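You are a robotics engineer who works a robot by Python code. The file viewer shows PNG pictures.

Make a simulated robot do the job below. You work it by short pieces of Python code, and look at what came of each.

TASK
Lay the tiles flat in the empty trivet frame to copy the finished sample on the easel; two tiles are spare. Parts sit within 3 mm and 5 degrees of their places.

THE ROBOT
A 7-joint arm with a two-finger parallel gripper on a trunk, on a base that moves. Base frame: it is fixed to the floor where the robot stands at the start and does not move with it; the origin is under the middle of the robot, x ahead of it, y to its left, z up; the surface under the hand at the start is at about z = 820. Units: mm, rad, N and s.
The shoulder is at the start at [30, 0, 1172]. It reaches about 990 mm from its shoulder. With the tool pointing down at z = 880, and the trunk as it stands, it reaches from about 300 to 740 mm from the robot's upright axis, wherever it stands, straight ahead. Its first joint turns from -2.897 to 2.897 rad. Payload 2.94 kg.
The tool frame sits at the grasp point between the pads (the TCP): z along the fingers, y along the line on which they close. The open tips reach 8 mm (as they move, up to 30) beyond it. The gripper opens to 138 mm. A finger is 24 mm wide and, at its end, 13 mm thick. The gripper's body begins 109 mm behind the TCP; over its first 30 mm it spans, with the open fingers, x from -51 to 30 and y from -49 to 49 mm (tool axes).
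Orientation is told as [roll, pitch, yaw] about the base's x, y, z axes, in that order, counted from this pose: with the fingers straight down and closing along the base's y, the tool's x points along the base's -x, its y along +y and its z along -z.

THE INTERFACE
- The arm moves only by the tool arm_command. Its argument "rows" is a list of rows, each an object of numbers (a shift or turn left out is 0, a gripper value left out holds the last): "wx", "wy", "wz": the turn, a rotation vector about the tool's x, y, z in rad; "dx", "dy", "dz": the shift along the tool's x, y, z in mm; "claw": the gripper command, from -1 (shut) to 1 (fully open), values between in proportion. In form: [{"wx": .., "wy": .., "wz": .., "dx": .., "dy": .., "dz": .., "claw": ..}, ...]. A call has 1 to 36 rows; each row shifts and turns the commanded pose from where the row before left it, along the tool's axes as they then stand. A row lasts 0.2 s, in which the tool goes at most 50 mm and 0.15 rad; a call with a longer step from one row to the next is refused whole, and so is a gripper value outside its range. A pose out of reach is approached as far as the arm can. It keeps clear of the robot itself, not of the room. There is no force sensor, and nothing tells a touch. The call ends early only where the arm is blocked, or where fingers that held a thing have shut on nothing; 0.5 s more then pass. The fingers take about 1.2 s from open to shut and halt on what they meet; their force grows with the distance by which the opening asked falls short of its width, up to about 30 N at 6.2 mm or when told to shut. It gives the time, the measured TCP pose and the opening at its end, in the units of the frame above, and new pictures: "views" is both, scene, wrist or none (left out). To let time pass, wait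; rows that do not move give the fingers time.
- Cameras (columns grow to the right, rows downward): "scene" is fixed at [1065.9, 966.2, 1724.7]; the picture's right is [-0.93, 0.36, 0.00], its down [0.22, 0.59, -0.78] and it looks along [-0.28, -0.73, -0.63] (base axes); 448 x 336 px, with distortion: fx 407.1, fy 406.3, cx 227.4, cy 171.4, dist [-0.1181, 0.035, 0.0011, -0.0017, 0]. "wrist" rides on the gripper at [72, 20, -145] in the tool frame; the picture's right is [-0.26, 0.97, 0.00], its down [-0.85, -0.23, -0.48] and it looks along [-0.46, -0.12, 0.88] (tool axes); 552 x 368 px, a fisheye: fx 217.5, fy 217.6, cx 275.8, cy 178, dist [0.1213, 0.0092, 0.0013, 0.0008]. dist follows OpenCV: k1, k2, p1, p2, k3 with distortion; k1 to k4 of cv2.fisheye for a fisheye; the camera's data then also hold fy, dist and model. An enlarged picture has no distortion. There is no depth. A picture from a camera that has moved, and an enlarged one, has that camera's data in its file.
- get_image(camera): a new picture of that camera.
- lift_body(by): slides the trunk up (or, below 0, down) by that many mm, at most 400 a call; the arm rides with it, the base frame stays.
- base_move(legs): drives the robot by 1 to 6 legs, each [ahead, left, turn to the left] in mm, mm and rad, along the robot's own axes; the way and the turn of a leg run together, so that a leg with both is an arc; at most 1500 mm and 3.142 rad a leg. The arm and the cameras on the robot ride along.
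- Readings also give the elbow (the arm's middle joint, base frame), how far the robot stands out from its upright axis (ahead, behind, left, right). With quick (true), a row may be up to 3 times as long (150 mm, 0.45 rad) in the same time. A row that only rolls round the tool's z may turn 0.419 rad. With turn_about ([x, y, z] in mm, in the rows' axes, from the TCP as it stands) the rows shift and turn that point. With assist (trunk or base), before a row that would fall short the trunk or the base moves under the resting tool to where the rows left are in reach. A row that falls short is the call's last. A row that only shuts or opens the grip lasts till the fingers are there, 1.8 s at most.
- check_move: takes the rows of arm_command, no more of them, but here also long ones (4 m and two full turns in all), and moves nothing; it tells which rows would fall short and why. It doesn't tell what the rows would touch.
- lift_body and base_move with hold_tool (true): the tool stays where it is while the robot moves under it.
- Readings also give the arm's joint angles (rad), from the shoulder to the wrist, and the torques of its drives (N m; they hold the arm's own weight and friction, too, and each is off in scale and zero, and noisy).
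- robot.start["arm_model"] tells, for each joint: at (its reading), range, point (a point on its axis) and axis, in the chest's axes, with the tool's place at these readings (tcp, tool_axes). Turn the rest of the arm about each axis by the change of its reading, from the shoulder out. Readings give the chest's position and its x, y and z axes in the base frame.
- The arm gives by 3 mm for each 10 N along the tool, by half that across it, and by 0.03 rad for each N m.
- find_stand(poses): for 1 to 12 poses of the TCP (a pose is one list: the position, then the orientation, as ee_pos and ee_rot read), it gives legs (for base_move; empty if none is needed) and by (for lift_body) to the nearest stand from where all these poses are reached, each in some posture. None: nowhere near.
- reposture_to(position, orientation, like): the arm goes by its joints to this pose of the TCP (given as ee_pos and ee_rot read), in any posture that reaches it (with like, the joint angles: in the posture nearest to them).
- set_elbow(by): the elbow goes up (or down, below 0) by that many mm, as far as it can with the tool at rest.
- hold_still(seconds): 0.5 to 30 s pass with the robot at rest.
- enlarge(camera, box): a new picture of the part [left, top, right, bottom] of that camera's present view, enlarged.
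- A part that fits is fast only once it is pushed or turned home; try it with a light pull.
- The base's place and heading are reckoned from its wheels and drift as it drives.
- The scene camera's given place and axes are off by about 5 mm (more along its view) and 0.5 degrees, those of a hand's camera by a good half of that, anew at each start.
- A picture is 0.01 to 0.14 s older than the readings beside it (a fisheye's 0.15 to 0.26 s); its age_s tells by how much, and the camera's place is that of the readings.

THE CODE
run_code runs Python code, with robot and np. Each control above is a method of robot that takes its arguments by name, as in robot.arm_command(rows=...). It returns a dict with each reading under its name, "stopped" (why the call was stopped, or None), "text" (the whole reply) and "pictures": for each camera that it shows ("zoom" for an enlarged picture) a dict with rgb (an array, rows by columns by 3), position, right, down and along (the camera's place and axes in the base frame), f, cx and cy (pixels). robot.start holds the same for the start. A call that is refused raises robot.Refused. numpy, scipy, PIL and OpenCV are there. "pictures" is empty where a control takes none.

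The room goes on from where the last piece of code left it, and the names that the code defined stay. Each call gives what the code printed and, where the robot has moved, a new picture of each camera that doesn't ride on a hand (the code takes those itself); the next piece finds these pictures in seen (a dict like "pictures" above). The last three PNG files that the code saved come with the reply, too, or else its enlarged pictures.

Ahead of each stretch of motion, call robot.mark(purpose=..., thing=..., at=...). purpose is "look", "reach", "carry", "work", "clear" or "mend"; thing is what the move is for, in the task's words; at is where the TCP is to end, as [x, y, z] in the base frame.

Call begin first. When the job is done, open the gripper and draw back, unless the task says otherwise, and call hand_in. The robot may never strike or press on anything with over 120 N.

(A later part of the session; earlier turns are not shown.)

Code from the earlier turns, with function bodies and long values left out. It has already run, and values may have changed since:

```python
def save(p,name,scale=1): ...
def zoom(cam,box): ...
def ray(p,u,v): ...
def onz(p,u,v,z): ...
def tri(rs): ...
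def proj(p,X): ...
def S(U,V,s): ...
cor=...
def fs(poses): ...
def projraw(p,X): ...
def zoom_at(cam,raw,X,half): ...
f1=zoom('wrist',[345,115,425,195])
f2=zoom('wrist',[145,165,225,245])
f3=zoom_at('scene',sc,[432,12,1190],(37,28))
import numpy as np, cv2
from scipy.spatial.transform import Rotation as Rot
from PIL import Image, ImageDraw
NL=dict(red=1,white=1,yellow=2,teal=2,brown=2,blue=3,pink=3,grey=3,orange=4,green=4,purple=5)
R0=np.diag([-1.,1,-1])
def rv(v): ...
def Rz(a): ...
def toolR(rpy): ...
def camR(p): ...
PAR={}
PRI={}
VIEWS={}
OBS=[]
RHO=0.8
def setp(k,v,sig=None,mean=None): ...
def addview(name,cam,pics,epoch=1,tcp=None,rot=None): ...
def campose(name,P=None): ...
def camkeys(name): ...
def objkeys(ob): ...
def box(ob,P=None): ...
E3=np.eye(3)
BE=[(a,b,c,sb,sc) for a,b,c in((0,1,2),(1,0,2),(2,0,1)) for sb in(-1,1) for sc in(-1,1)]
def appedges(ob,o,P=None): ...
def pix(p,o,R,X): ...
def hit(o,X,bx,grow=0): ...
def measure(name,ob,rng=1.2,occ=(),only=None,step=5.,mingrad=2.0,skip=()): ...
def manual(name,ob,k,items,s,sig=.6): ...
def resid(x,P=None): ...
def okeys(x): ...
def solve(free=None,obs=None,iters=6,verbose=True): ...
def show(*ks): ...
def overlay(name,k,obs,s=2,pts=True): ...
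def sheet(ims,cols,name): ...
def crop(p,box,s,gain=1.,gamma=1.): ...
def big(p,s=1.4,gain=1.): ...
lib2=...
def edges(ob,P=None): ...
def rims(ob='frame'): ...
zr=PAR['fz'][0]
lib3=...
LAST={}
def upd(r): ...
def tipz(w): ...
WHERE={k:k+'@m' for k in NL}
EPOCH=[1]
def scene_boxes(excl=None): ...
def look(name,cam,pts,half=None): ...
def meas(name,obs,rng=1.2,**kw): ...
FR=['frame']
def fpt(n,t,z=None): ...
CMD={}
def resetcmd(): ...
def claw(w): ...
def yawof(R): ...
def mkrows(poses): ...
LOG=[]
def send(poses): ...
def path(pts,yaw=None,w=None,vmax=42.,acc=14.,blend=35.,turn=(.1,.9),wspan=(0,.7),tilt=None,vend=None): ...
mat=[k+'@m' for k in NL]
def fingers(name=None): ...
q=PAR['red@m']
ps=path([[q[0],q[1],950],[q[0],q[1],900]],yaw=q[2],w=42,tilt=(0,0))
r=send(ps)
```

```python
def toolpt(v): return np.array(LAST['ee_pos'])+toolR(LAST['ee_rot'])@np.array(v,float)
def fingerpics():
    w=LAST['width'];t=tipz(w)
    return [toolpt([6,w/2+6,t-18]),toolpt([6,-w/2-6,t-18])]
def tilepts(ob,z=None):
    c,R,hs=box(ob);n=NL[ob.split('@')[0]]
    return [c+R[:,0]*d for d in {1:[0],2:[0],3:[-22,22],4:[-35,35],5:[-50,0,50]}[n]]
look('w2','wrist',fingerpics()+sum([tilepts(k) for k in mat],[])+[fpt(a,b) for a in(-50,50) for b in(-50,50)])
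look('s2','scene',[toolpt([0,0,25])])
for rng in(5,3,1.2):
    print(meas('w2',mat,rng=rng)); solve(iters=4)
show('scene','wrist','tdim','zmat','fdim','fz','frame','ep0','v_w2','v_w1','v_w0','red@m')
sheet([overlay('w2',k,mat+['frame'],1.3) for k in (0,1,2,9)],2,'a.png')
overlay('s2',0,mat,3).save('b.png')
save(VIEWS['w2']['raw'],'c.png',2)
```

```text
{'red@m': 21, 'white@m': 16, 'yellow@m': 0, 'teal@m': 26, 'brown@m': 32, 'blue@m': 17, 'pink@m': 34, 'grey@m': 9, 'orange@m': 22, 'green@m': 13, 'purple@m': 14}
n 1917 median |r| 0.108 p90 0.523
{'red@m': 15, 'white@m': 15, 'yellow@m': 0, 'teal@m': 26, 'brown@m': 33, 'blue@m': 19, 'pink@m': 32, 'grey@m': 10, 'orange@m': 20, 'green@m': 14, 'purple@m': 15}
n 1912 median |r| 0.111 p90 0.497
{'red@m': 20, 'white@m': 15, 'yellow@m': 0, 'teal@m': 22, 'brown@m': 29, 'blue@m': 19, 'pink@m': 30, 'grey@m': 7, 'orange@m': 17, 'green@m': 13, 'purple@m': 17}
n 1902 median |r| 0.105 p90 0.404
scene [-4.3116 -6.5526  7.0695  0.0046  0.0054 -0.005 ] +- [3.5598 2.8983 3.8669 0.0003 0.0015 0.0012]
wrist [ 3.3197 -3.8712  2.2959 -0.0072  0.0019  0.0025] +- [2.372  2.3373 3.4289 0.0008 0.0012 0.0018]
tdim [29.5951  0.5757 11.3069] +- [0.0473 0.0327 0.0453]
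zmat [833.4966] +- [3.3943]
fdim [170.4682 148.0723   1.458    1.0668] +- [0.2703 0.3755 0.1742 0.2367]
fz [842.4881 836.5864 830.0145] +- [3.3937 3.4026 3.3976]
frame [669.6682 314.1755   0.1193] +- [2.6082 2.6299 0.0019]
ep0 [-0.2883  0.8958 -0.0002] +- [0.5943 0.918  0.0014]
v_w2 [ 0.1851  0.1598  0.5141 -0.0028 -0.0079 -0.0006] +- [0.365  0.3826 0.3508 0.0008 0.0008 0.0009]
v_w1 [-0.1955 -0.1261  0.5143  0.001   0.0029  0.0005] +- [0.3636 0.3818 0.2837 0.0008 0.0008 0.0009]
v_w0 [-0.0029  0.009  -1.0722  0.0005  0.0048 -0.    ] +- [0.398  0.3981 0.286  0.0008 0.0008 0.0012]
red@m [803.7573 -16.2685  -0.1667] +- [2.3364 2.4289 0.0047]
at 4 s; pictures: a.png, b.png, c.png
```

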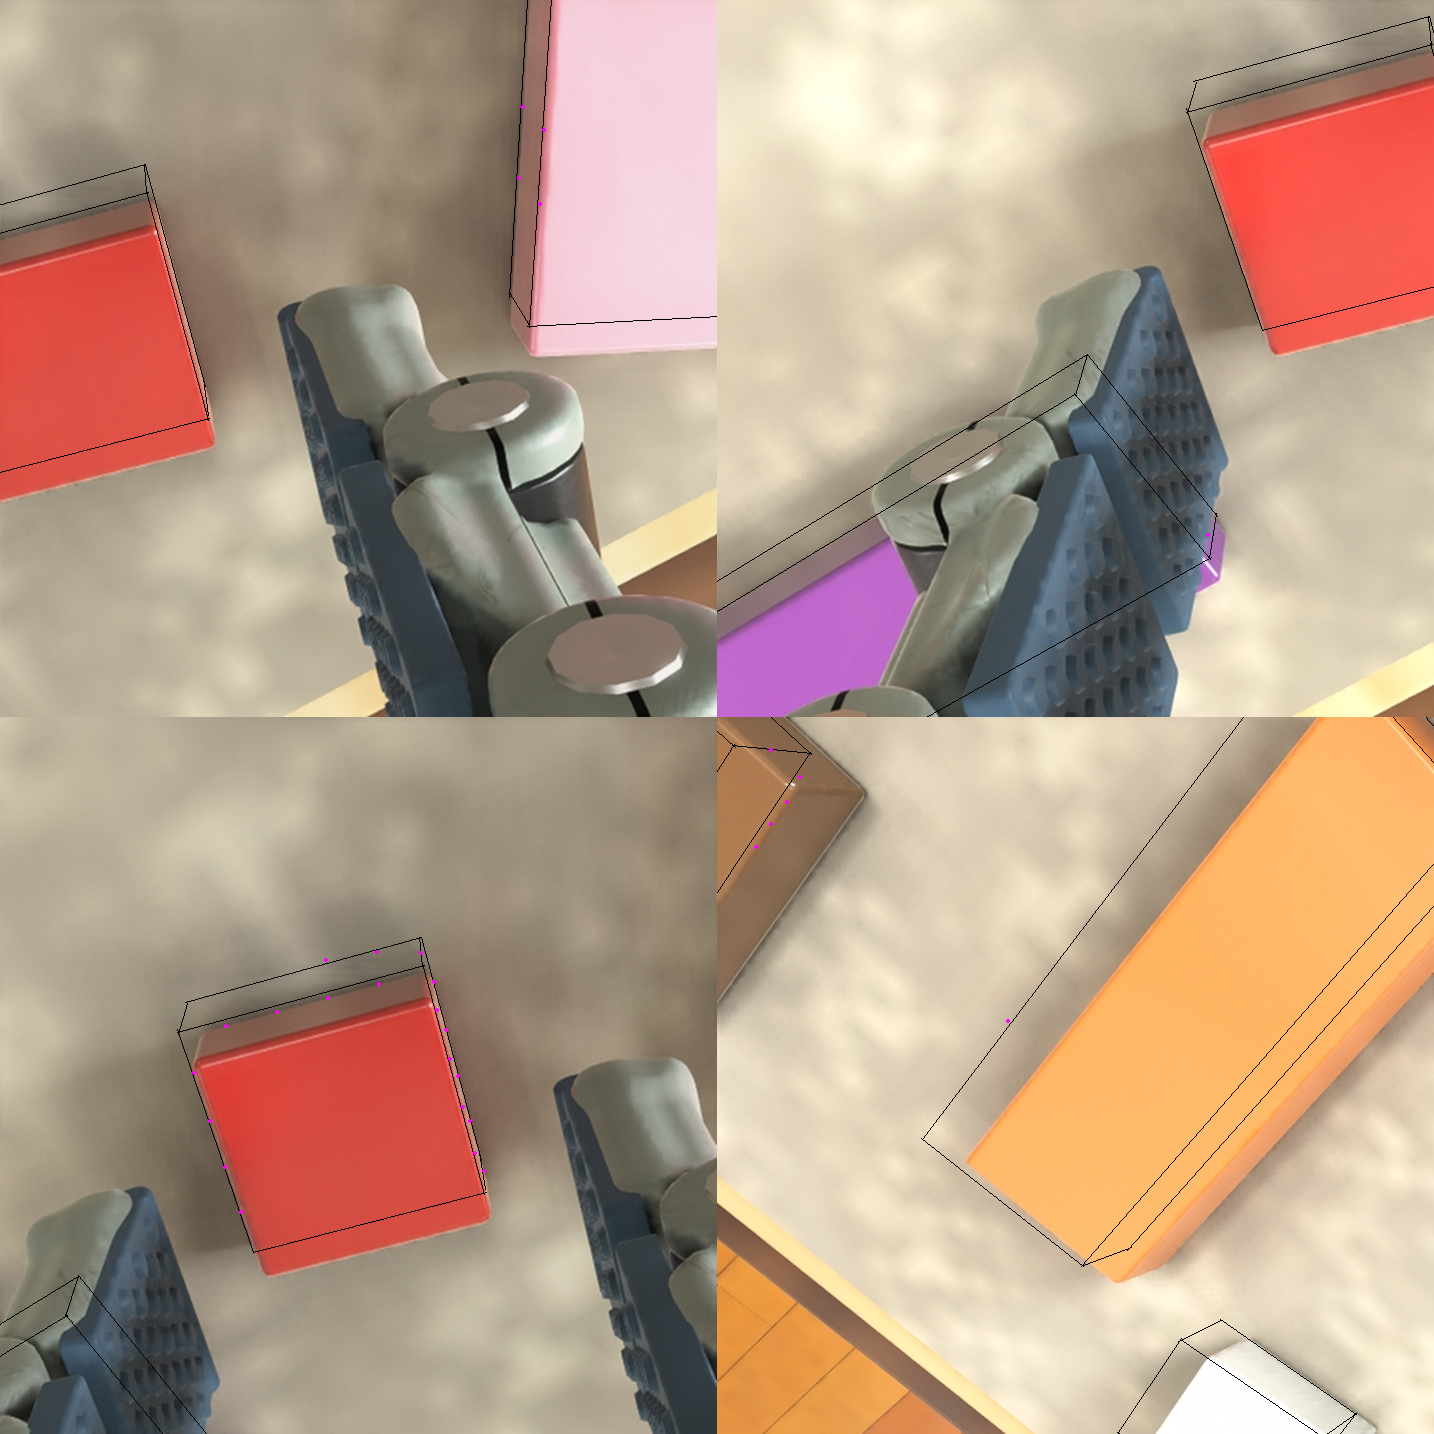

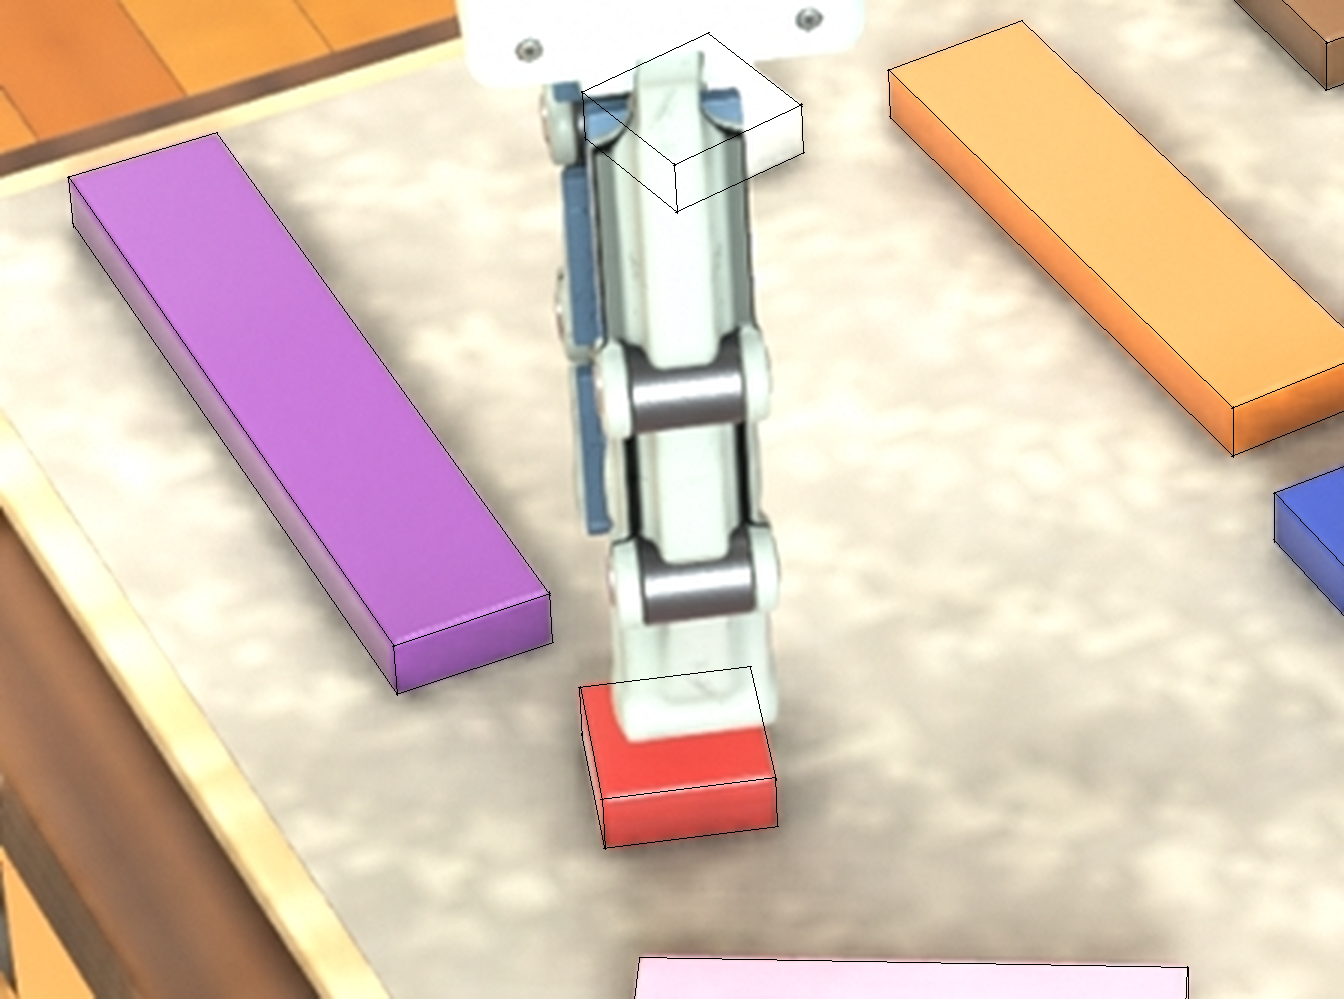

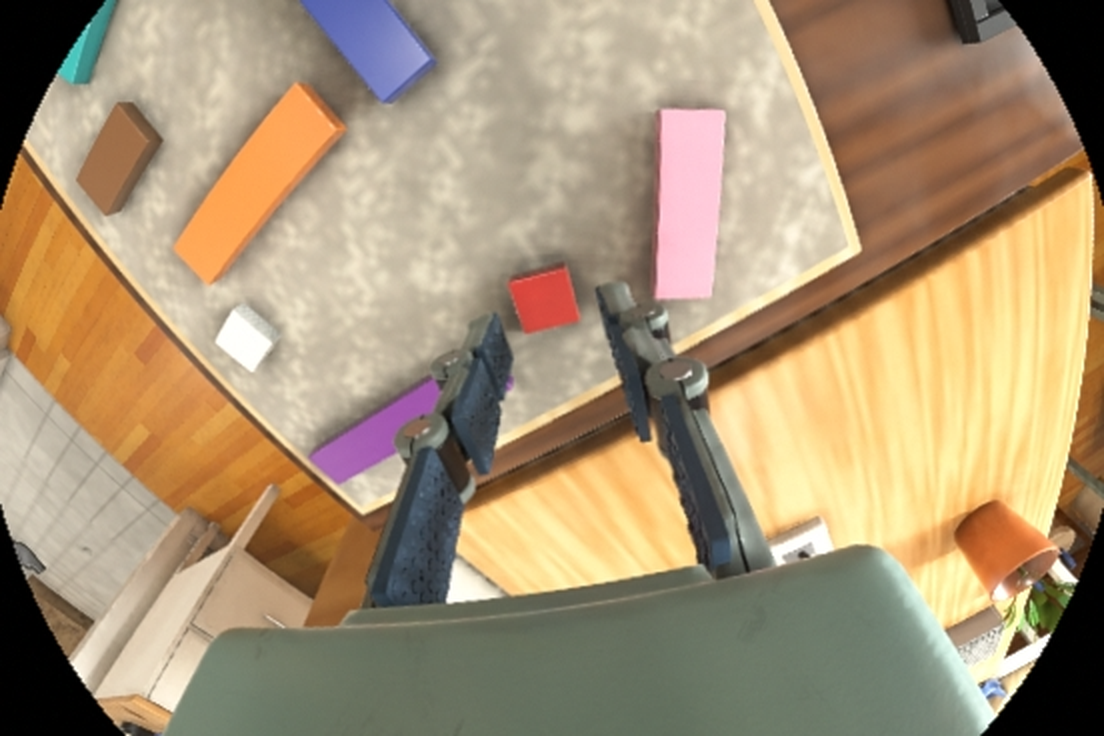

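```python
from scipy.ndimage import gaussian_filter
def coarse(name,obs,span=14,stepmm=1.5,apply=True):
    v=VIEWS[name];raw=v['raw'];o,R=campose(name)
    im=gaussian_filter(raw['rgb'].astype(float),(1,1,0));gy,gx=np.gradient(im,axis=(0,1))
    X=[];U=[]
    for ob in obs:
        occ=fingers(name)+scene_boxes(ob)
        A,B,vis=appedges(ob,o)
        for a,b,vv in zip(A,B,vis):
            if vv==1:
                L=np.linalg.norm(b-a)
                for t in np.arange(4,L-2,8):
                    x=a+(b-a)*t/L
                    if ((x-o)@R)[2]>30 and not any(hit(o,x,bb) for bb in occ): X.append(x);U.append((b-a)/L)
    X=np.array(X);U=np.array(U);p=dict(raw);p.update(position=o,right=R[:,0],down=R[:,1],along=R[:,2])
    q=projraw(p,X);t=projraw(p,X+U)-q;t/=np.linalg.norm(t,axis=1)[:,None]
    J=np.stack([projraw(p,X-E3[i])-q for i in range(3)],2)
    ok=(q[:,0]>10)&(q[:,0]<540)&(q[:,1]>10)&(q[:,1]<358);q,t,J=q[ok],t[ok],J[ok]
    g=np.arange(-span,span+.1,stepmm);D=np.stack(np.meshgrid(g,g,g),-1).reshape(-1,3)
    Q=q[None]+np.einsum('nij,dj->dni',J,D);ui=np.clip(Q[...,0].round().astype(int),0,551);vi=np.clip(Q[...,1].round().astype(int),0,367)
    sc_=np.minimum(np.linalg.norm(gx[vi,ui]*(-t[None,:,1,None])+gy[vi,ui]*t[None,:,0,None],axis=2),25).mean(1)
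    d=D[sc_.argmax()]
    if apply: PAR['v_'+name][:3]+=d
    return d,sc_.max()
OBS[:]=[x for x in OBS if x['view']!='w2']; solve(iters=4)
setp('v_w2',np.zeros(6),[20]*3+[.02]*3)
print(coarse('w2',mat))
for rng in(3,2,1.2,1.0):
    print(meas('w2',mat,rng=rng)); solve(['v_w2'],iters=4); show('v_w2')
for k in('v_w0','v_w1','v_w2'): PRI[k]=(np.zeros(6),np.array([.6]*3+[.002]*3))
solve(iters=6);show('scene','wrist','tdim','zmat','fdim','fz','frame','ep0','v_w2','v_w1','v_w0','red@m')
sheet([overlay('w2',k,mat+['frame'],1.3) for k in (0,1,2,9)],2,'a.png')
```

```text
n 1713 median |r| 0.090 p90 0.324
(array([-6.5,  2.5,  5.5]), np.float64(20.907301627573048))
{'red@m': 27, 'white@m': 27, 'yellow@m': 0, 'teal@m': 45, 'brown@m': 45, 'blue@m': 34, 'pink@m': 36, 'grey@m': 15, 'orange@m': 54, 'green@m': 31, 'purple@m': 20}
n 334 median |r| 0.101 p90 0.492
v_w2 [-6.6635  2.1794  5.6564  0.0003  0.0016  0.0003] +- [0.0373 0.0392 0.0558 0.0003 0.0003 0.0002]
{'red@m': 27, 'white@m': 27, 'yellow@m': 0, 'teal@m': 45, 'brown@m': 45, 'blue@m': 34, 'pink@m': 36, 'grey@m': 14, 'orange@m': 54, 'green@m': 31, 'purple@m': 20}
n 333 median |r| 0.100 p90 0.474
v_w2 [-6.6668  2.151   5.6775  0.0005  0.0016  0.0003] +- [0.037  0.0392 0.0555 0.0003 0.0003 0.0002]
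{'red@m': 27, 'white@m': 27, 'yellow@m': 0, 'teal@m': 45, 'brown@m': 45, 'blue@m': 34, 'pink@m': 36, 'grey@m': 14, 'orange@m': 54, 'green@m': 31, 'purple@m': 20}
n 333 median |r| 0.098 p90 0.433
v_w2 [-6.6734  2.1401  5.7     0.0006  0.0015  0.0003] +- [0.0367 0.0388 0.0547 0.0003 0.0003 0.0002]
{'red@m': 27, 'white@m': 27, 'yellow@m': 0, 'teal@m': 45, 'brown@m': 45, 'blue@m': 34, 'pink@m': 36, 'grey@m': 14, 'orange@m': 54, 'green@m': 31, 'purple@m': 20}
n 333 median |r| 0.097 p90 0.405
v_w2 [-6.6743  2.141   5.6993  0.0006  0.0015  0.0003] +- [0.0367 0.0388 0.0547 0.0003 0.0003 0.0002]
n 2046 median |r| 0.090 p90 0.352
scene [-4.5082 -5.0469  0.8573  0.0052  0.0033 -0.0061] +- [3.6056 2.9833 4.2186 0.0003 0.0017 0.0014]
wrist [-0.7318 -2.6677  2.2898 -0.0011  0.0008 -0.0005] +- [2.5195 2.3998 3.4736 0.0012 0.0015 0.0023]
tdim [29.8816  0.5397 11.442 ] +- [0.0618 0.029  0.0426]
zmat [828.6096] +- [3.4158]
fdim [171.9684 149.3272   1.5549   1.0239] +- [0.3549 0.4247 0.1735 0.2363]
fz [837.6516 831.7172 825.0276] +- [3.4135 3.4231 3.419 ]
frame [670.1324 312.2274   0.1213] +- [2.656  2.7798 0.0023]
ep0 [-0.6791  0.8144 -0.0007] +- [0.8612 1.3097 0.0022]
v_w2 [-0.4242  0.2695  0.2752  0.0003  0.0008  0.0002] +- [0.53   0.5502 0.5017 0.0012 0.0012 0.0013]
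v_w1 [ 0.396  -0.2198  0.515   0.0002 -0.0014  0.0001] +- [0.5265 0.5477 0.4048 0.0012 0.0012 0.0013]
v_w0 [-0.0153  0.0183 -0.8682 -0.0004  0.0002 -0.0002] +- [0.5935 0.5939 0.4062 0.0012 0.0012 0.0019]
red@m [805.9878 -21.1821  -0.1669] +- [2.4988 2.5697 0.0044]
at 4 s; pictures: a.png
```

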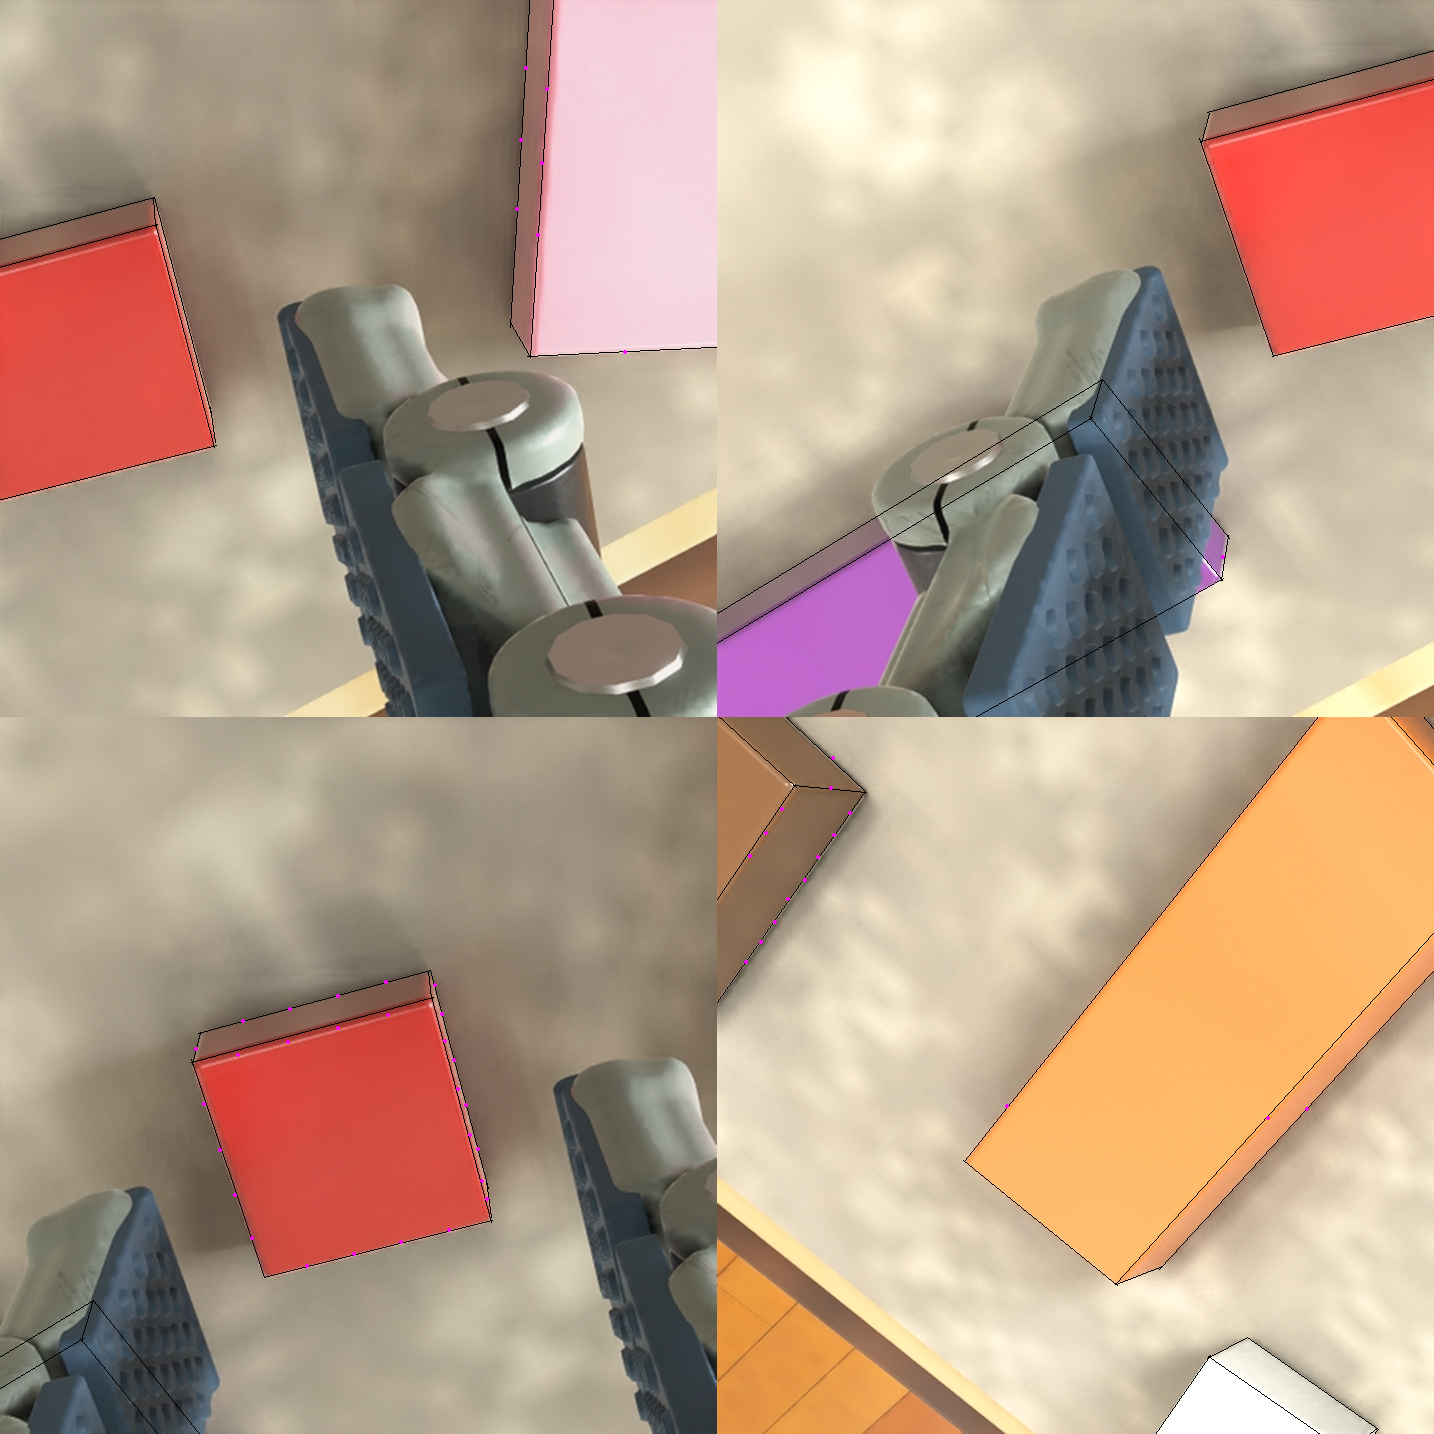

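```python
def cropc(p,u,v,h,s,gain=1.,grid=True):
    u0,v0=int(round(u))-h,int(round(v))-h
    im=crop(p,(u0,v0,u0+2*h,v0+2*h),s,gain);dr=ImageDraw.Draw(im)
    x,y=(u-u0+.5)*s-.5,(v-v0+.5)*s-.5
    dr.line([x-8,y,x+8,y],fill=(255,0,0));dr.line([x,y-8,x,y+8],fill=(255,0,0));dr.text((3,3),'%d,%d s%g'%(u0,v0,s),fill=(255,255,0))
    return im
W2=VIEWS['w2']['pics']
pts=[(f1,S(584,389,1.5)),(f2,S(147,452,1.5)),(W2[0],S(479,405,1.3)),(W2[1],S(239,455,1.3)),(W2[0],S(616,648,1.3))]
ims=[cropc(p,*uv,64,3) for p,uv in pts]+[cropc(f3,*S(*uv,3),16,12) for uv in[(861,777),(902,553),(381,381),(404,166)]]
sheet(ims,3,'a.png')
sheet([big(f1,1.4,1.5),big(f2,1.4,1.5),big(W2[0],1.4,1.5),big(W2[1],1.4,1.5)],2,'b.png')
```

```text
at 4 s; pictures: a.png, b.png
```

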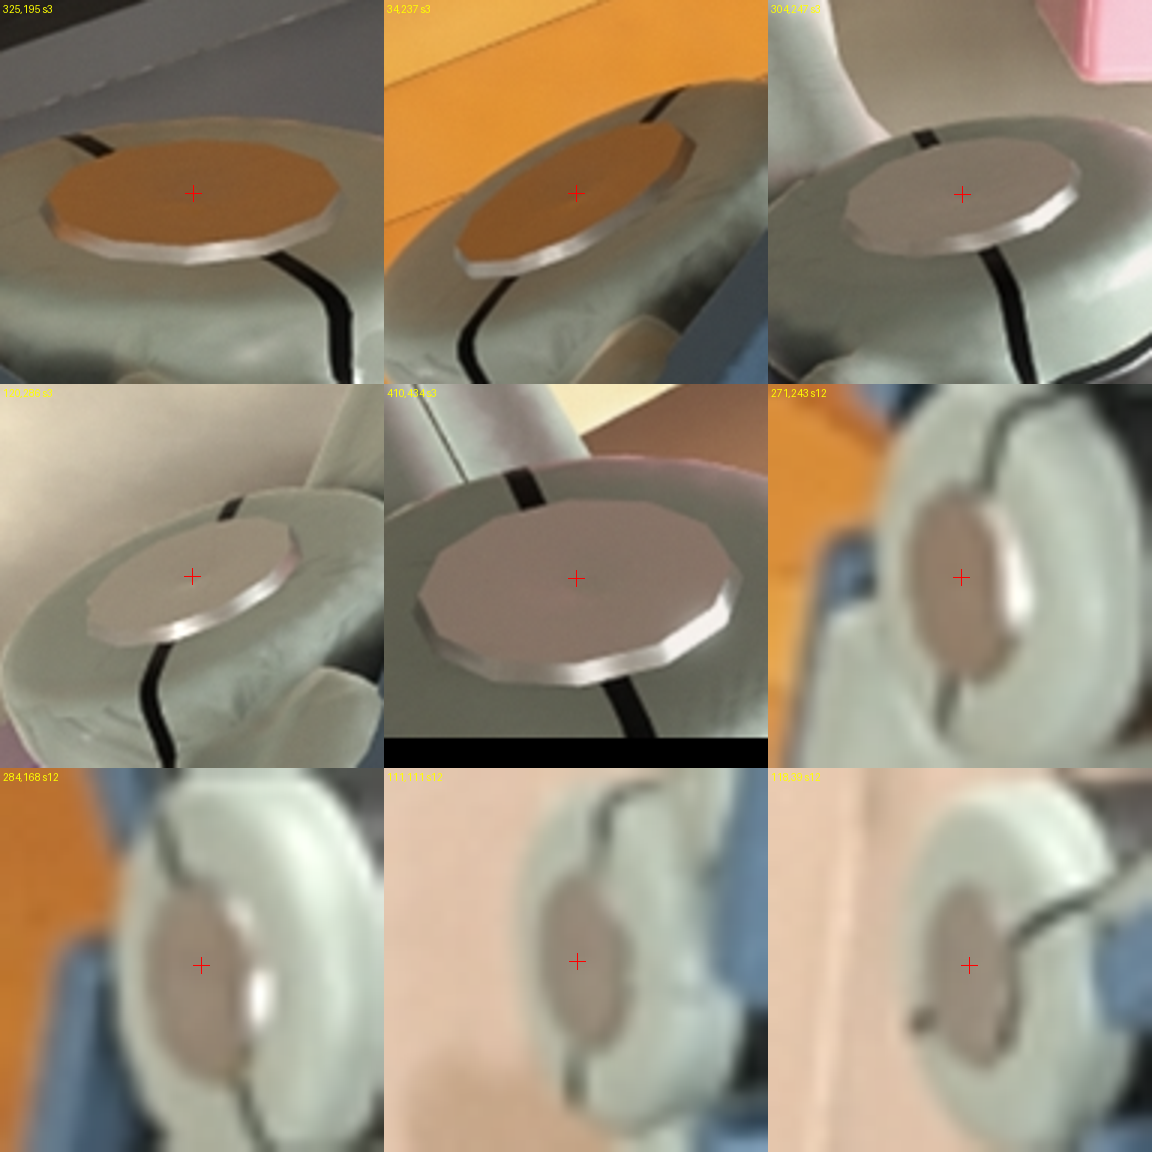

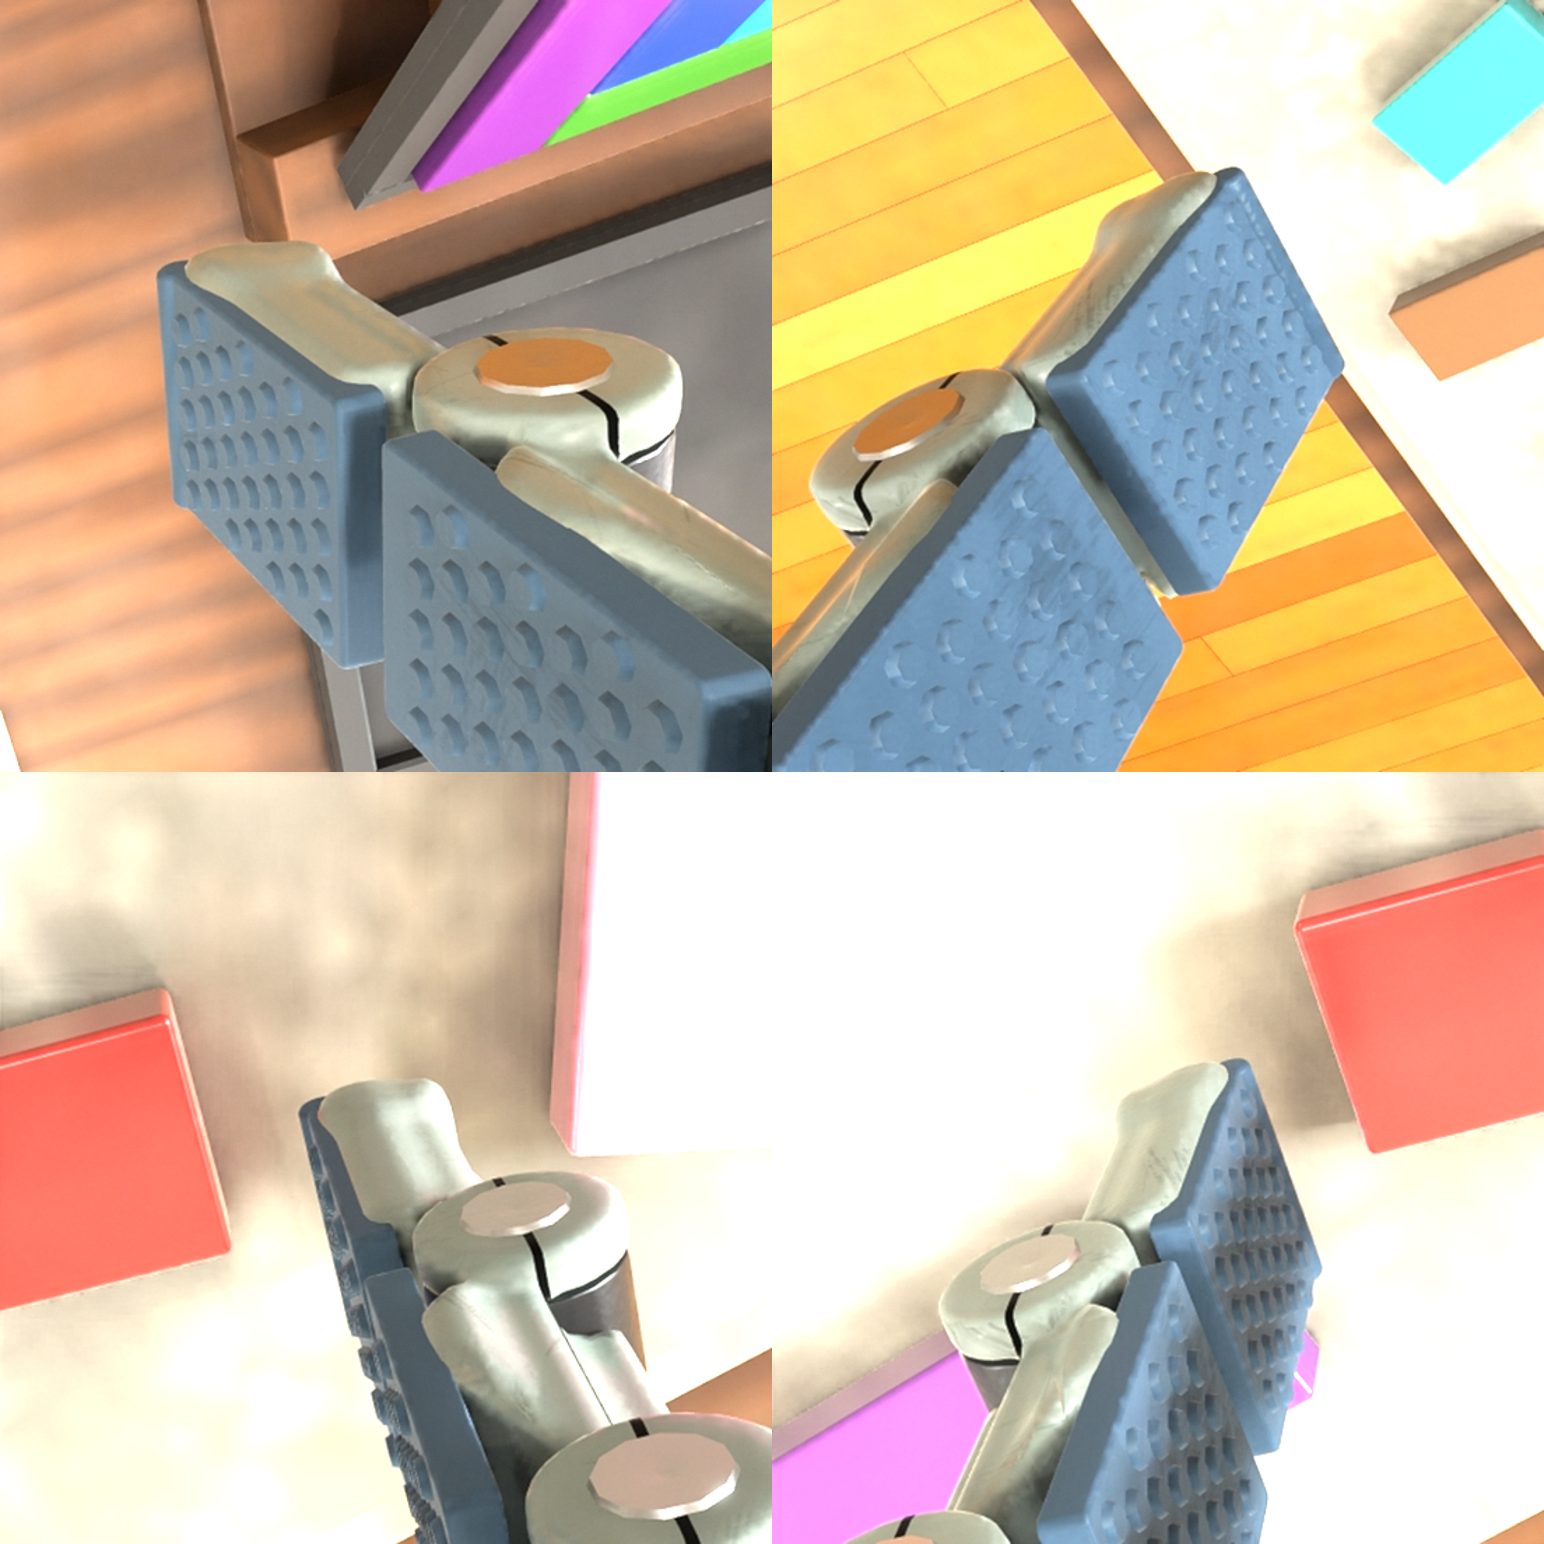

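```python
def toolpose(name,P=None):
    P=P or PAR;v=VIEWS[name];n=P['v_'+name];c=v['tcp']+n[:3];R=rv(n[3:])@toolR(v['rot']);k='ep%d'%v['epoch']
    if k in P: e=P[k];Q=Rz(e[2]);c=Q@c+np.array([e[0],e[1],0]);R=Q@R
    return c,R
VIEWS['w0']['w']=137.9
setp('fing',[16,11,33, 16,11,72, 12,.3,0, 12,.3,30],[3,3,5, 3,3,5, .7,.7,.01, 1,1,3])
def fpoint(wv,kind,sx,s,P):
    w,t=P['g_'+wv];f=P['fing'][3*kind:3*kind+3];c,R=toolpose(wv,P)
    return c+R@np.array([sx*f[0],s*(w/2+f[1]),t-f[2]])
def addfing(wv,cv,items):
    """items: pic,(u,v),kind,sx,s,sigma"""
    if 'g_'+wv not in PAR: w=VIEWS[wv]['w'];setp('g_'+wv,[w,tipz(w)],[.25,5])
    D=[];Sg=[]
    for p,(u,v),kind,sx,s,sg in items:
        d=np.array([(u-p['cx'])/p['f'],(v-p['cy'])/p['f'],1]);d/=np.linalg.norm(d);a=np.cross(d,[0,1,0]);a/=np.linalg.norm(a);D.append(np.stack([a,np.cross(d,a)]));Sg+=[sg,sg]
    Sg=np.array(Sg)
    def fn(P):
        o,R=campose(cv,P)
        return np.concatenate([B@((fpoint(wv,it[2],it[3],it[4],P)-o)@R) for B,it in zip(D,items)])/Sg
    OBS[:]=[x for x in OBS if not(x['view']==cv and x['ob']=='fing'+wv)]
    OBS.append(dict(view=cv,ob='fing'+wv,fn=fn,S=Sg,keys=list(dict.fromkeys(camkeys(cv)+[k for k in camkeys(wv) if k!='wrist']+['fing','g_'+wv]))))
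setp('g_w0',[137.9,8],[.25,.4])
addfing('w0','w0',[(f1,S(584,389,1.5),0,1,1,.15),(f2,S(146,452,1.5),0,1,-1,.15),(f1,S(157,265,1.4),2,1,1,.4),(f1,S(175,503,1.4),2,-1,1,.4),(f1,S(338,400,1.4),3,1,1,.5),(f1,S(340,669,1.4),3,-1,1,.5),
 (f2,S(469,166,1.4),2,1,-1,.4),(f2,S(574,368,1.4),2,-1,-1,.4),(f2,S(290,382,1.4),3,1,-1,.5),(f2,S(446,594,1.4),3,-1,-1,.5)])
addfing('w0','s0',[(f3,S(859.5,778,3),0,-1,1,.3),(f3,S(901,557,3),1,-1,1,.3),(f3,S(381.5,381,3),0,-1,-1,.3),(f3,S(403.5,168,3),1,-1,-1,.3),(f3,S(400,598,3),2,-1,-1,.6),(f3,S(518,580,3),2,1,-1,.6)])
addfing('w2','w2',[(W2[0],S(479,403,1.3),0,1,1,.15),(W2[1],S(238,454,1.3),0,1,-1,.15),(W2[0],S(616,649,1.3),1,1,1,.15),(W2[0],S(297,330,1.4),2,1,1,.4),(W2[1],S(474,286,1.4),2,1,-1,.4),(W2[1],S(551,500,1.4),2,-1,-1,.4)])
addfing('w2','s2',[(VIEWS['s2']['pics'][0],S(587,535,3),2,-1,-1,.6)])
solve(iters=6);show('scene','wrist','tdim','zmat','fdim','fz','frame','ep0','v_w2','v_w1','v_w0','red@m','fing','g_w0','g_w2')
for x in OBS:
    if 'fn' in x: print(x['view'],resid(x).round(2))
c,R=toolpose('w2');print(c,(box('red@m')[0]-c)@R)
```

```text
n 2092 median |r| 0.091 p90 0.361
scene [-2.0074 -4.5398  1.0557  0.0051  0.0029 -0.0064] +- [1.5825 0.7319 2.2572 0.0003 0.0011 0.0009]
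wrist [-0.9597 -4.967   2.0984 -0.0011  0.0014 -0.0009] +- [0.2118 0.2959 0.5427 0.0011 0.0011 0.0009]
tdim [29.8879  0.5397 11.4452] +- [0.056  0.029  0.0415]
zmat [827.6507] +- [0.7641]
fdim [172.0286 149.3877   1.554    1.0286] +- [0.321  0.404  0.1733 0.236 ]
fz [836.6936 830.7534 824.0655] +- [0.7619 0.809  0.7836]
frame [668.0182 312.9233   0.1218] +- [0.6284 0.7145 0.0015]
ep0 [-0.7151  0.8621 -0.0007] +- [0.838  1.2937 0.0021]
v_w2 [-0.3819  0.178   0.2927  0.0001  0.001   0.0001] +- [0.5    0.4739 0.4776 0.001  0.0011 0.0012]
v_w1 [ 0.3866 -0.146   0.5621  0.0001 -0.0015  0.    ] +- [0.497  0.4708 0.3965 0.001  0.0011 0.0012]
v_w0 [-0.0161  0.0194 -0.9234 -0.0006 -0.     -0.0002] +- [0.5935 0.5939 0.3952 0.001  0.0011 0.0019]
red@m [804.0839 -20.5107  -0.1664] +- [0.5199 0.4876 0.004 ]
fing [13.6786 13.3309 37.0511 13.6241 15.0951 76.9597 12.1769  0.1563 -0.0001 11.7838  1.321  32.7475] +- [0.1925 0.2297 0.4011 0.2856 0.2424 0.4562 0.1535 0.2184 0.01   0.3011 0.3928 0.5535]
g_w0 [137.8375   7.9753] +- [0.2215 0.3958]
g_w2 [42.2076 30.4684] +- [0.2209 0.4941]
w0 [-0.16  0.02 -0.27  0.03 -0.23 -0.12 -0.18  0.07 -0.24 -0.42 -0.53 -0.22 -0.41  0.19 -0.7   0.13 -1.87  0.5  -0.42  0.12]
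s0 [ 0.06 -0.06 -0.36 -0.22 -0.04  0.13  0.26  0.41 -0.17  0.11  0.03  0.53]
w2 [ 1.   -0.11  0.19  0.07  0.16 -0.    0.34 -0.19  0.34  0.19  0.39  0.12]
s2 [0.4  0.41]
[804.518 -16.822 900.293] [-0.331 -3.836 66.912]
at 4 s; pictures: none, as the robot has not moved
```

```python
addfing('w0','w0',[(f1,S(584,389,1.5),0,1,1,.3),(f2,S(146,452,1.5),0,1,-1,.3),(f1,S(157,265,1.4),2,1,1,.4),(f1,S(175,503,1.4),2,-1,1,.4),(f1,S(338,400,1.4),3,1,1,.5),(f1,S(340,669,1.4),3,-1,1,.5),
 (f2,S(469,166,1.4),2,1,-1,.4),(f2,S(574,368,1.4),2,-1,-1,.4),(f2,S(446,594,1.4),3,-1,-1,.5)])
solve(iters=3)
def cmd_for(view,p,yaw):
    """commanded position and yaw that bring the true tool to p,yaw, judged from the view at the present pose"""
    c,R=toolpose(view); return CMD['p']+np.array(p)-c, yawof(CMD['R'])+yaw-yawof(R)
q=PAR['red@m'];ztop=PAR['zmat'][0]+PAR['tdim'][2]
p,y=cmd_for('w2',[q[0],q[1],ztop-8+30.2],q[2]);print(p,y,CMD['p'])
ps=path([p+[0,0,18],p],yaw=y,acc=9,turn=(0,.6)); ps.append((ps[-1][0],ps[-1][1],25.))
r=send(ps)
look('w3','wrist',fingerpics()+sum([tilepts(k) for k in mat],[]))
look('s3','scene',[toolpt([0,0,25])])
sheet([big(VIEWS['w3']['pics'][k],1.3) for k in(0,1,2)]+[big(VIEWS['s3']['pics'][0],1.6)],2,'a.png')
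```

```text
n 2090 median |r| 0.097 p90 0.404
[802.42  -20.277 861.029] -0.1601183549469811 [802.969 -16.335 900.   ]
rows 5 stopped None t 6.0 pos [801.9, -20.3, 861.5] rot [-0.001, 0.002, -0.162] w 29.7 | read-cmd [-0.52 -0.02  0.47] [-0.001  0.002 -0.002] chest [89.6, 9.9, 1172.0] tq [0.29, -26.57, 1.43, -7.24, 0.21, -0.06, 0.02]
at 6 s; pictures: scene, a.png
```

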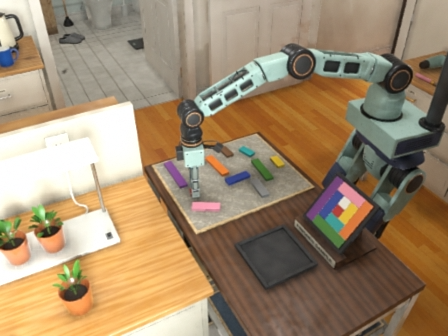

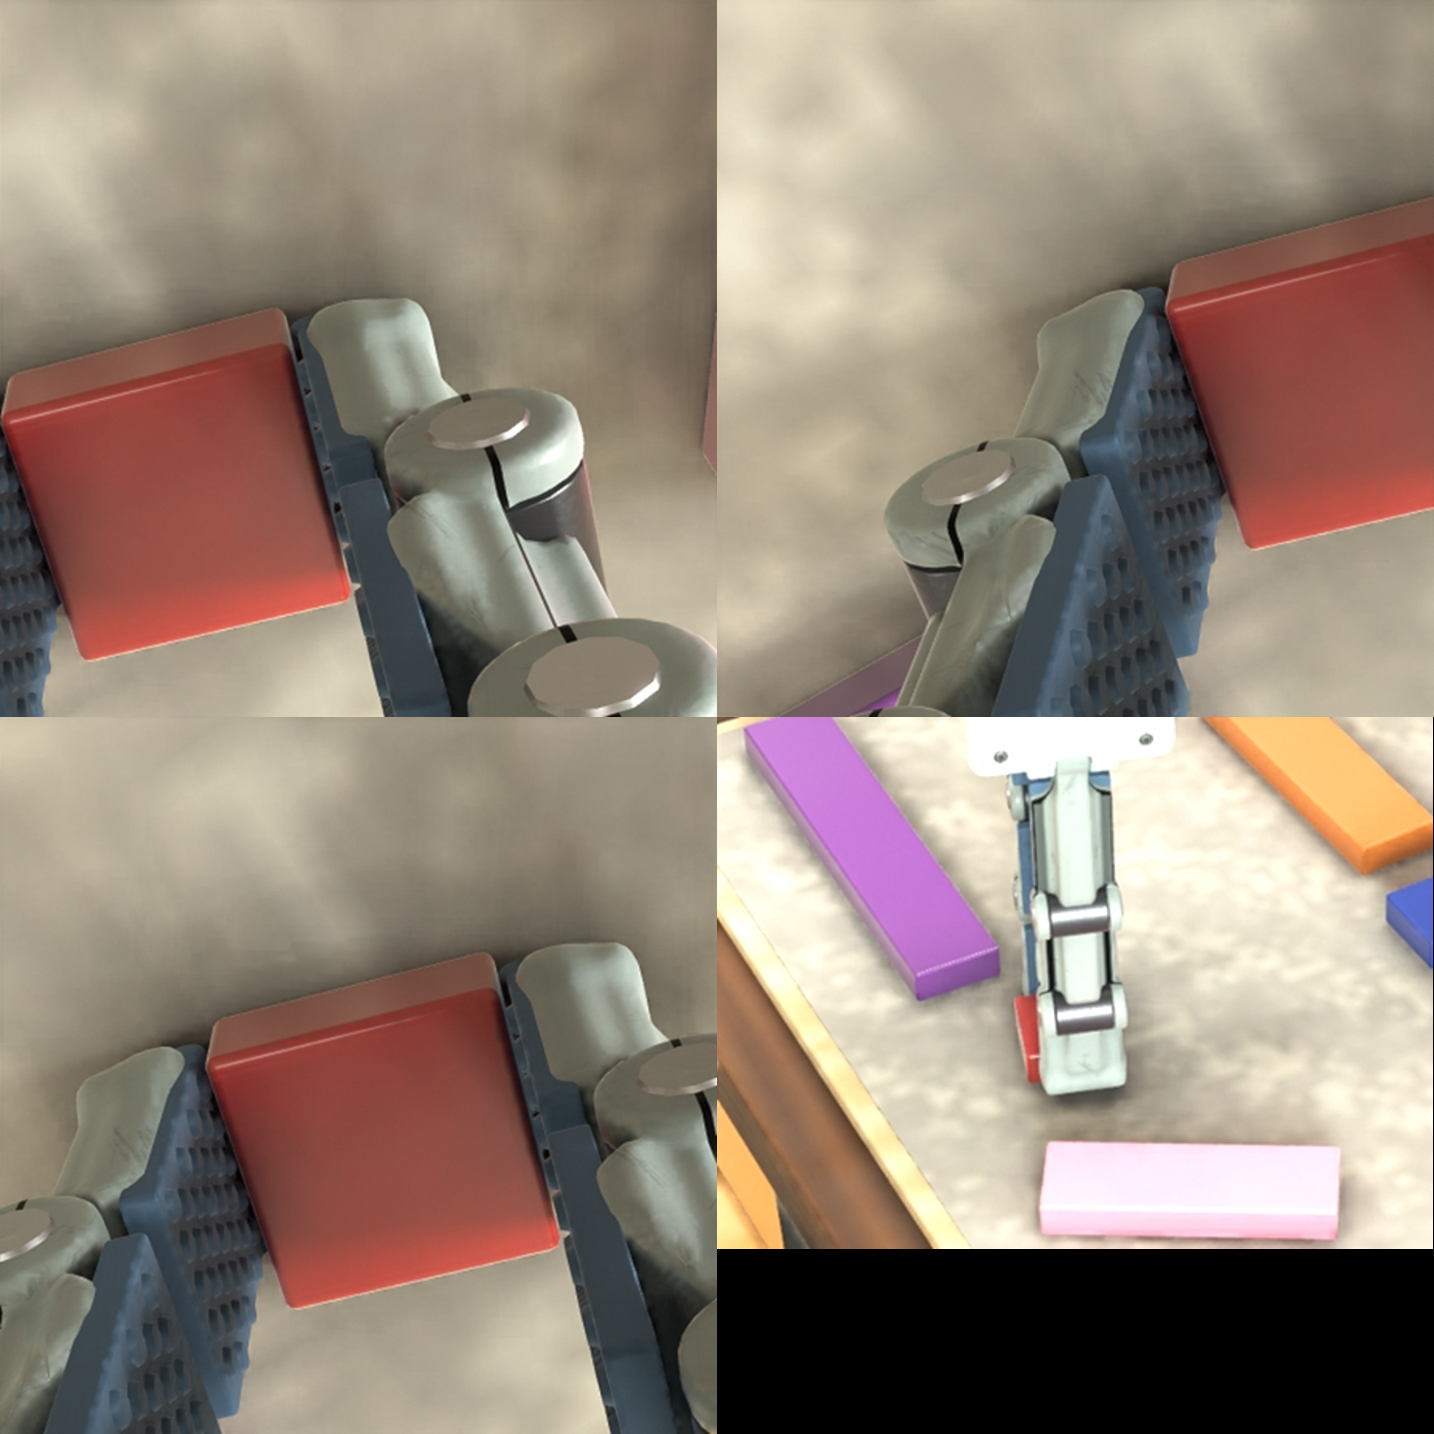

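```python
def objkeys(ob):
    if ob.startswith('frame'): return [ob,'fdim','fz']
    col,kind=ob.split('@')
    if kind[0]=='h': return ['H_'+col,'tdim']+[k for k in camkeys(kind[2:]) if k!='wrist']
    return [ob,'tdim']+(['zmat'] if kind[0]=='m' else ['fz'] if kind[0]=='f' else [])
def okeys(x): return x['keys'] if 'fn' in x else list(dict.fromkeys(camkeys(x['view'])+objkeys(x['ob'])))
def box(ob,P=None):
    P=P or PAR;col,kind=ob.split('@');pitch,g,h=P['tdim']
    hs=np.array([NL[col]*pitch-g,pitch-g,h])/2
    if kind[0]=='h':
        c,R=toolpose(kind[2:],P);q=P['H_'+col];return c+R@q[:3],R@R0@Rz(q[3])@rv([q[4],q[5],0]),hs
    q=P[ob]
    if kind[0]=='m': return np.array([q[0],q[1],P['zmat'][0]+h/2]),Rz(q[2]),hs
    if kind[0]=='f': return np.array([q[0],q[1],P['fz'][1]+h/2]),Rz(q[2]),hs
    return q[:3].copy(),Rz(q[3])@rv([q[4],q[5],0]),hs
VS=np.array([.6]*3+[.002]*3)
def locate(name,obs,docoarse=True):
    setp('v_'+name,np.zeros(6),[3]*3+[.004]*3)
    if docoarse: coarse(name,obs,span=5,stepmm=1.)
    for rng in(2,1.2,.9):
        n=meas(name,obs,rng=rng); solve(['v_'+name],iters=3,verbose=rng<1)
    PRI['v_'+name]=(np.zeros(6),VS.copy()); show('v_'+name)
def sethand(col,view,ob):
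    c,R=toolpose(view);b,B,_=box(ob);M=R0@R.T@B;yw=np.arctan2(M[1,0],M[0,0]);t=Rot.from_matrix(Rz(-yw)@M).as_rotvec()
    setp('H_'+col,[*((b-c)@R),yw,t[0],t[1]],[1,1,.3,.02,.01,.01]);show('H_'+col)
def others(col): return [o for k,o in WHERE.items() if k!=col and '@m' in o]
def gripped(col,view):
    locate(view,others(col));ob=col+'@m2';setp(ob,PAR[col+'@m']);WHERE[col]=ob
    for rng in(2,1.2,.8): meas(view,[ob],rng=rng);solve([ob],iters=3,verbose=rng<1)
    print('moved by grip',PAR[ob]-PAR[col+'@m']);sethand(col,view,ob)
gripped('red','w3')
W3=VIEWS['w3']['pics']
addfing('w3','w3',[(W3[0],S(479,420,1.3),0,1,1,.3),(W3[1],S(250,475,1.3),0,1,-1,.3),(W3[0],S(594,672,1.3),1,1,1,.3),(W3[1],S(443,286,1.3),2,1,-1,.4)])
solve(iters=3);show('wrist','tdim','zmat','fdim','fz','frame','v_w3','g_w2','g_w3');sethand('red','w3','red@m2')
overlay('w3',2,['red@m2'],2).save('a.png')
fy=PAR['frame'][2];H=PAR['H_red'];zc=PAR['fz'][1]+PAR['tdim'][2]/2+H[2]
tgt=fpt(0,0,zc+16);p0=CMD['p'].copy()
ps=path([p0+[0,0,45],tgt+[0,0,30],tgt],yaw=fy,turn=(.2,.85))
print(robot.check_move(rows=mkrows(ps))['text'])
robot.mark(purpose='carry',thing='red tile',at=[round(float(x)) for x in fpt(0,0,zc)])
r=send(ps)
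def framepts(): return [fpt(a,b) for a in(-70,0,70) for b in(-70,0,70)]
look('w4','wrist',[toolpt([0,0,25])]+[[*x,55] for x in framepts()])
look('s4','scene',[toolpt([0,0,25])])
WHERE['red']='red@h:w4'
locate('w4',['frame'],False)
sheet([overlay('w4',k,['frame',WHERE['red']],1.) for k in range(9)],3,'b.png')
save(VIEWS['w4']['raw'],'c.png',2)
```

```text
n 259 median |r| 0.105 p90 0.400
v_w3 [-1.1314 -0.6917 -0.1916  0.0005 -0.0004 -0.001 ] +- [0.0316 0.0343 0.0481 0.0003 0.0003 0.0002]
n 11 median |r| 0.061 p90 0.593
moved by grip [0.041 0.436 0.006]
H_red [-3.1569  1.25   27.9732  0.0029  0.0005 -0.0017] +- [0.]
n 2368 median |r| 0.098 p90 0.411
wrist [-1.4888 -4.95    2.0973 -0.0009  0.002  -0.0015] +- [0.1892 0.2918 0.5188 0.0009 0.001  0.0011]
tdim [29.8822  0.508  11.473 ] +- [0.047  0.026  0.0366]
zmat [827.5257] +- [0.6587]
fdim [172.0997 149.3769   1.4367   0.9967] +- [0.2725 0.3758 0.1754 0.2359]
fz [836.576  830.6936 823.9492] +- [0.6621 0.7134 0.6801]
frame [667.8763 312.8181   0.123 ] +- [0.5775 0.6144 0.0014]
v_w3 [-0.715  -0.386  -0.167   0.0002 -0.0004 -0.0006] +- [0.377  0.3721 0.3904 0.0009 0.001  0.001 ]
g_w2 [42.2295 30.4167] +- [0.2101 0.5397]
g_w3 [29.7363 27.321 ] +- [0.2237 0.6333]
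H_red [-3.1216  0.4047 28.0653  0.0028  0.0007 -0.0017] +- [0.]
every row is in reach
rows 13 stopped None t 9.0 pos [667.6, 315.1, 878.5] rot [0.002, -0.002, 0.125] w 29.7 | read-cmd [-0.28  2.28 -2.  ] [ 0.002 -0.002  0.002] chest [89.7, 10.0, 1171.6] tq [0.75, -25.37, 1.97, -6.85, 0.2, -0.17, -0.01]
n 154 median |r| 0.320 p90 0.658
v_w4 [-2.0125 -1.7987 -0.1796  0.0065 -0.0119 -0.0019] +- [0.0823 0.2796 0.1123 0.0036 0.0015 0.0006]
at 9 s; pictures: scene, a.png, b.png, c.png
```

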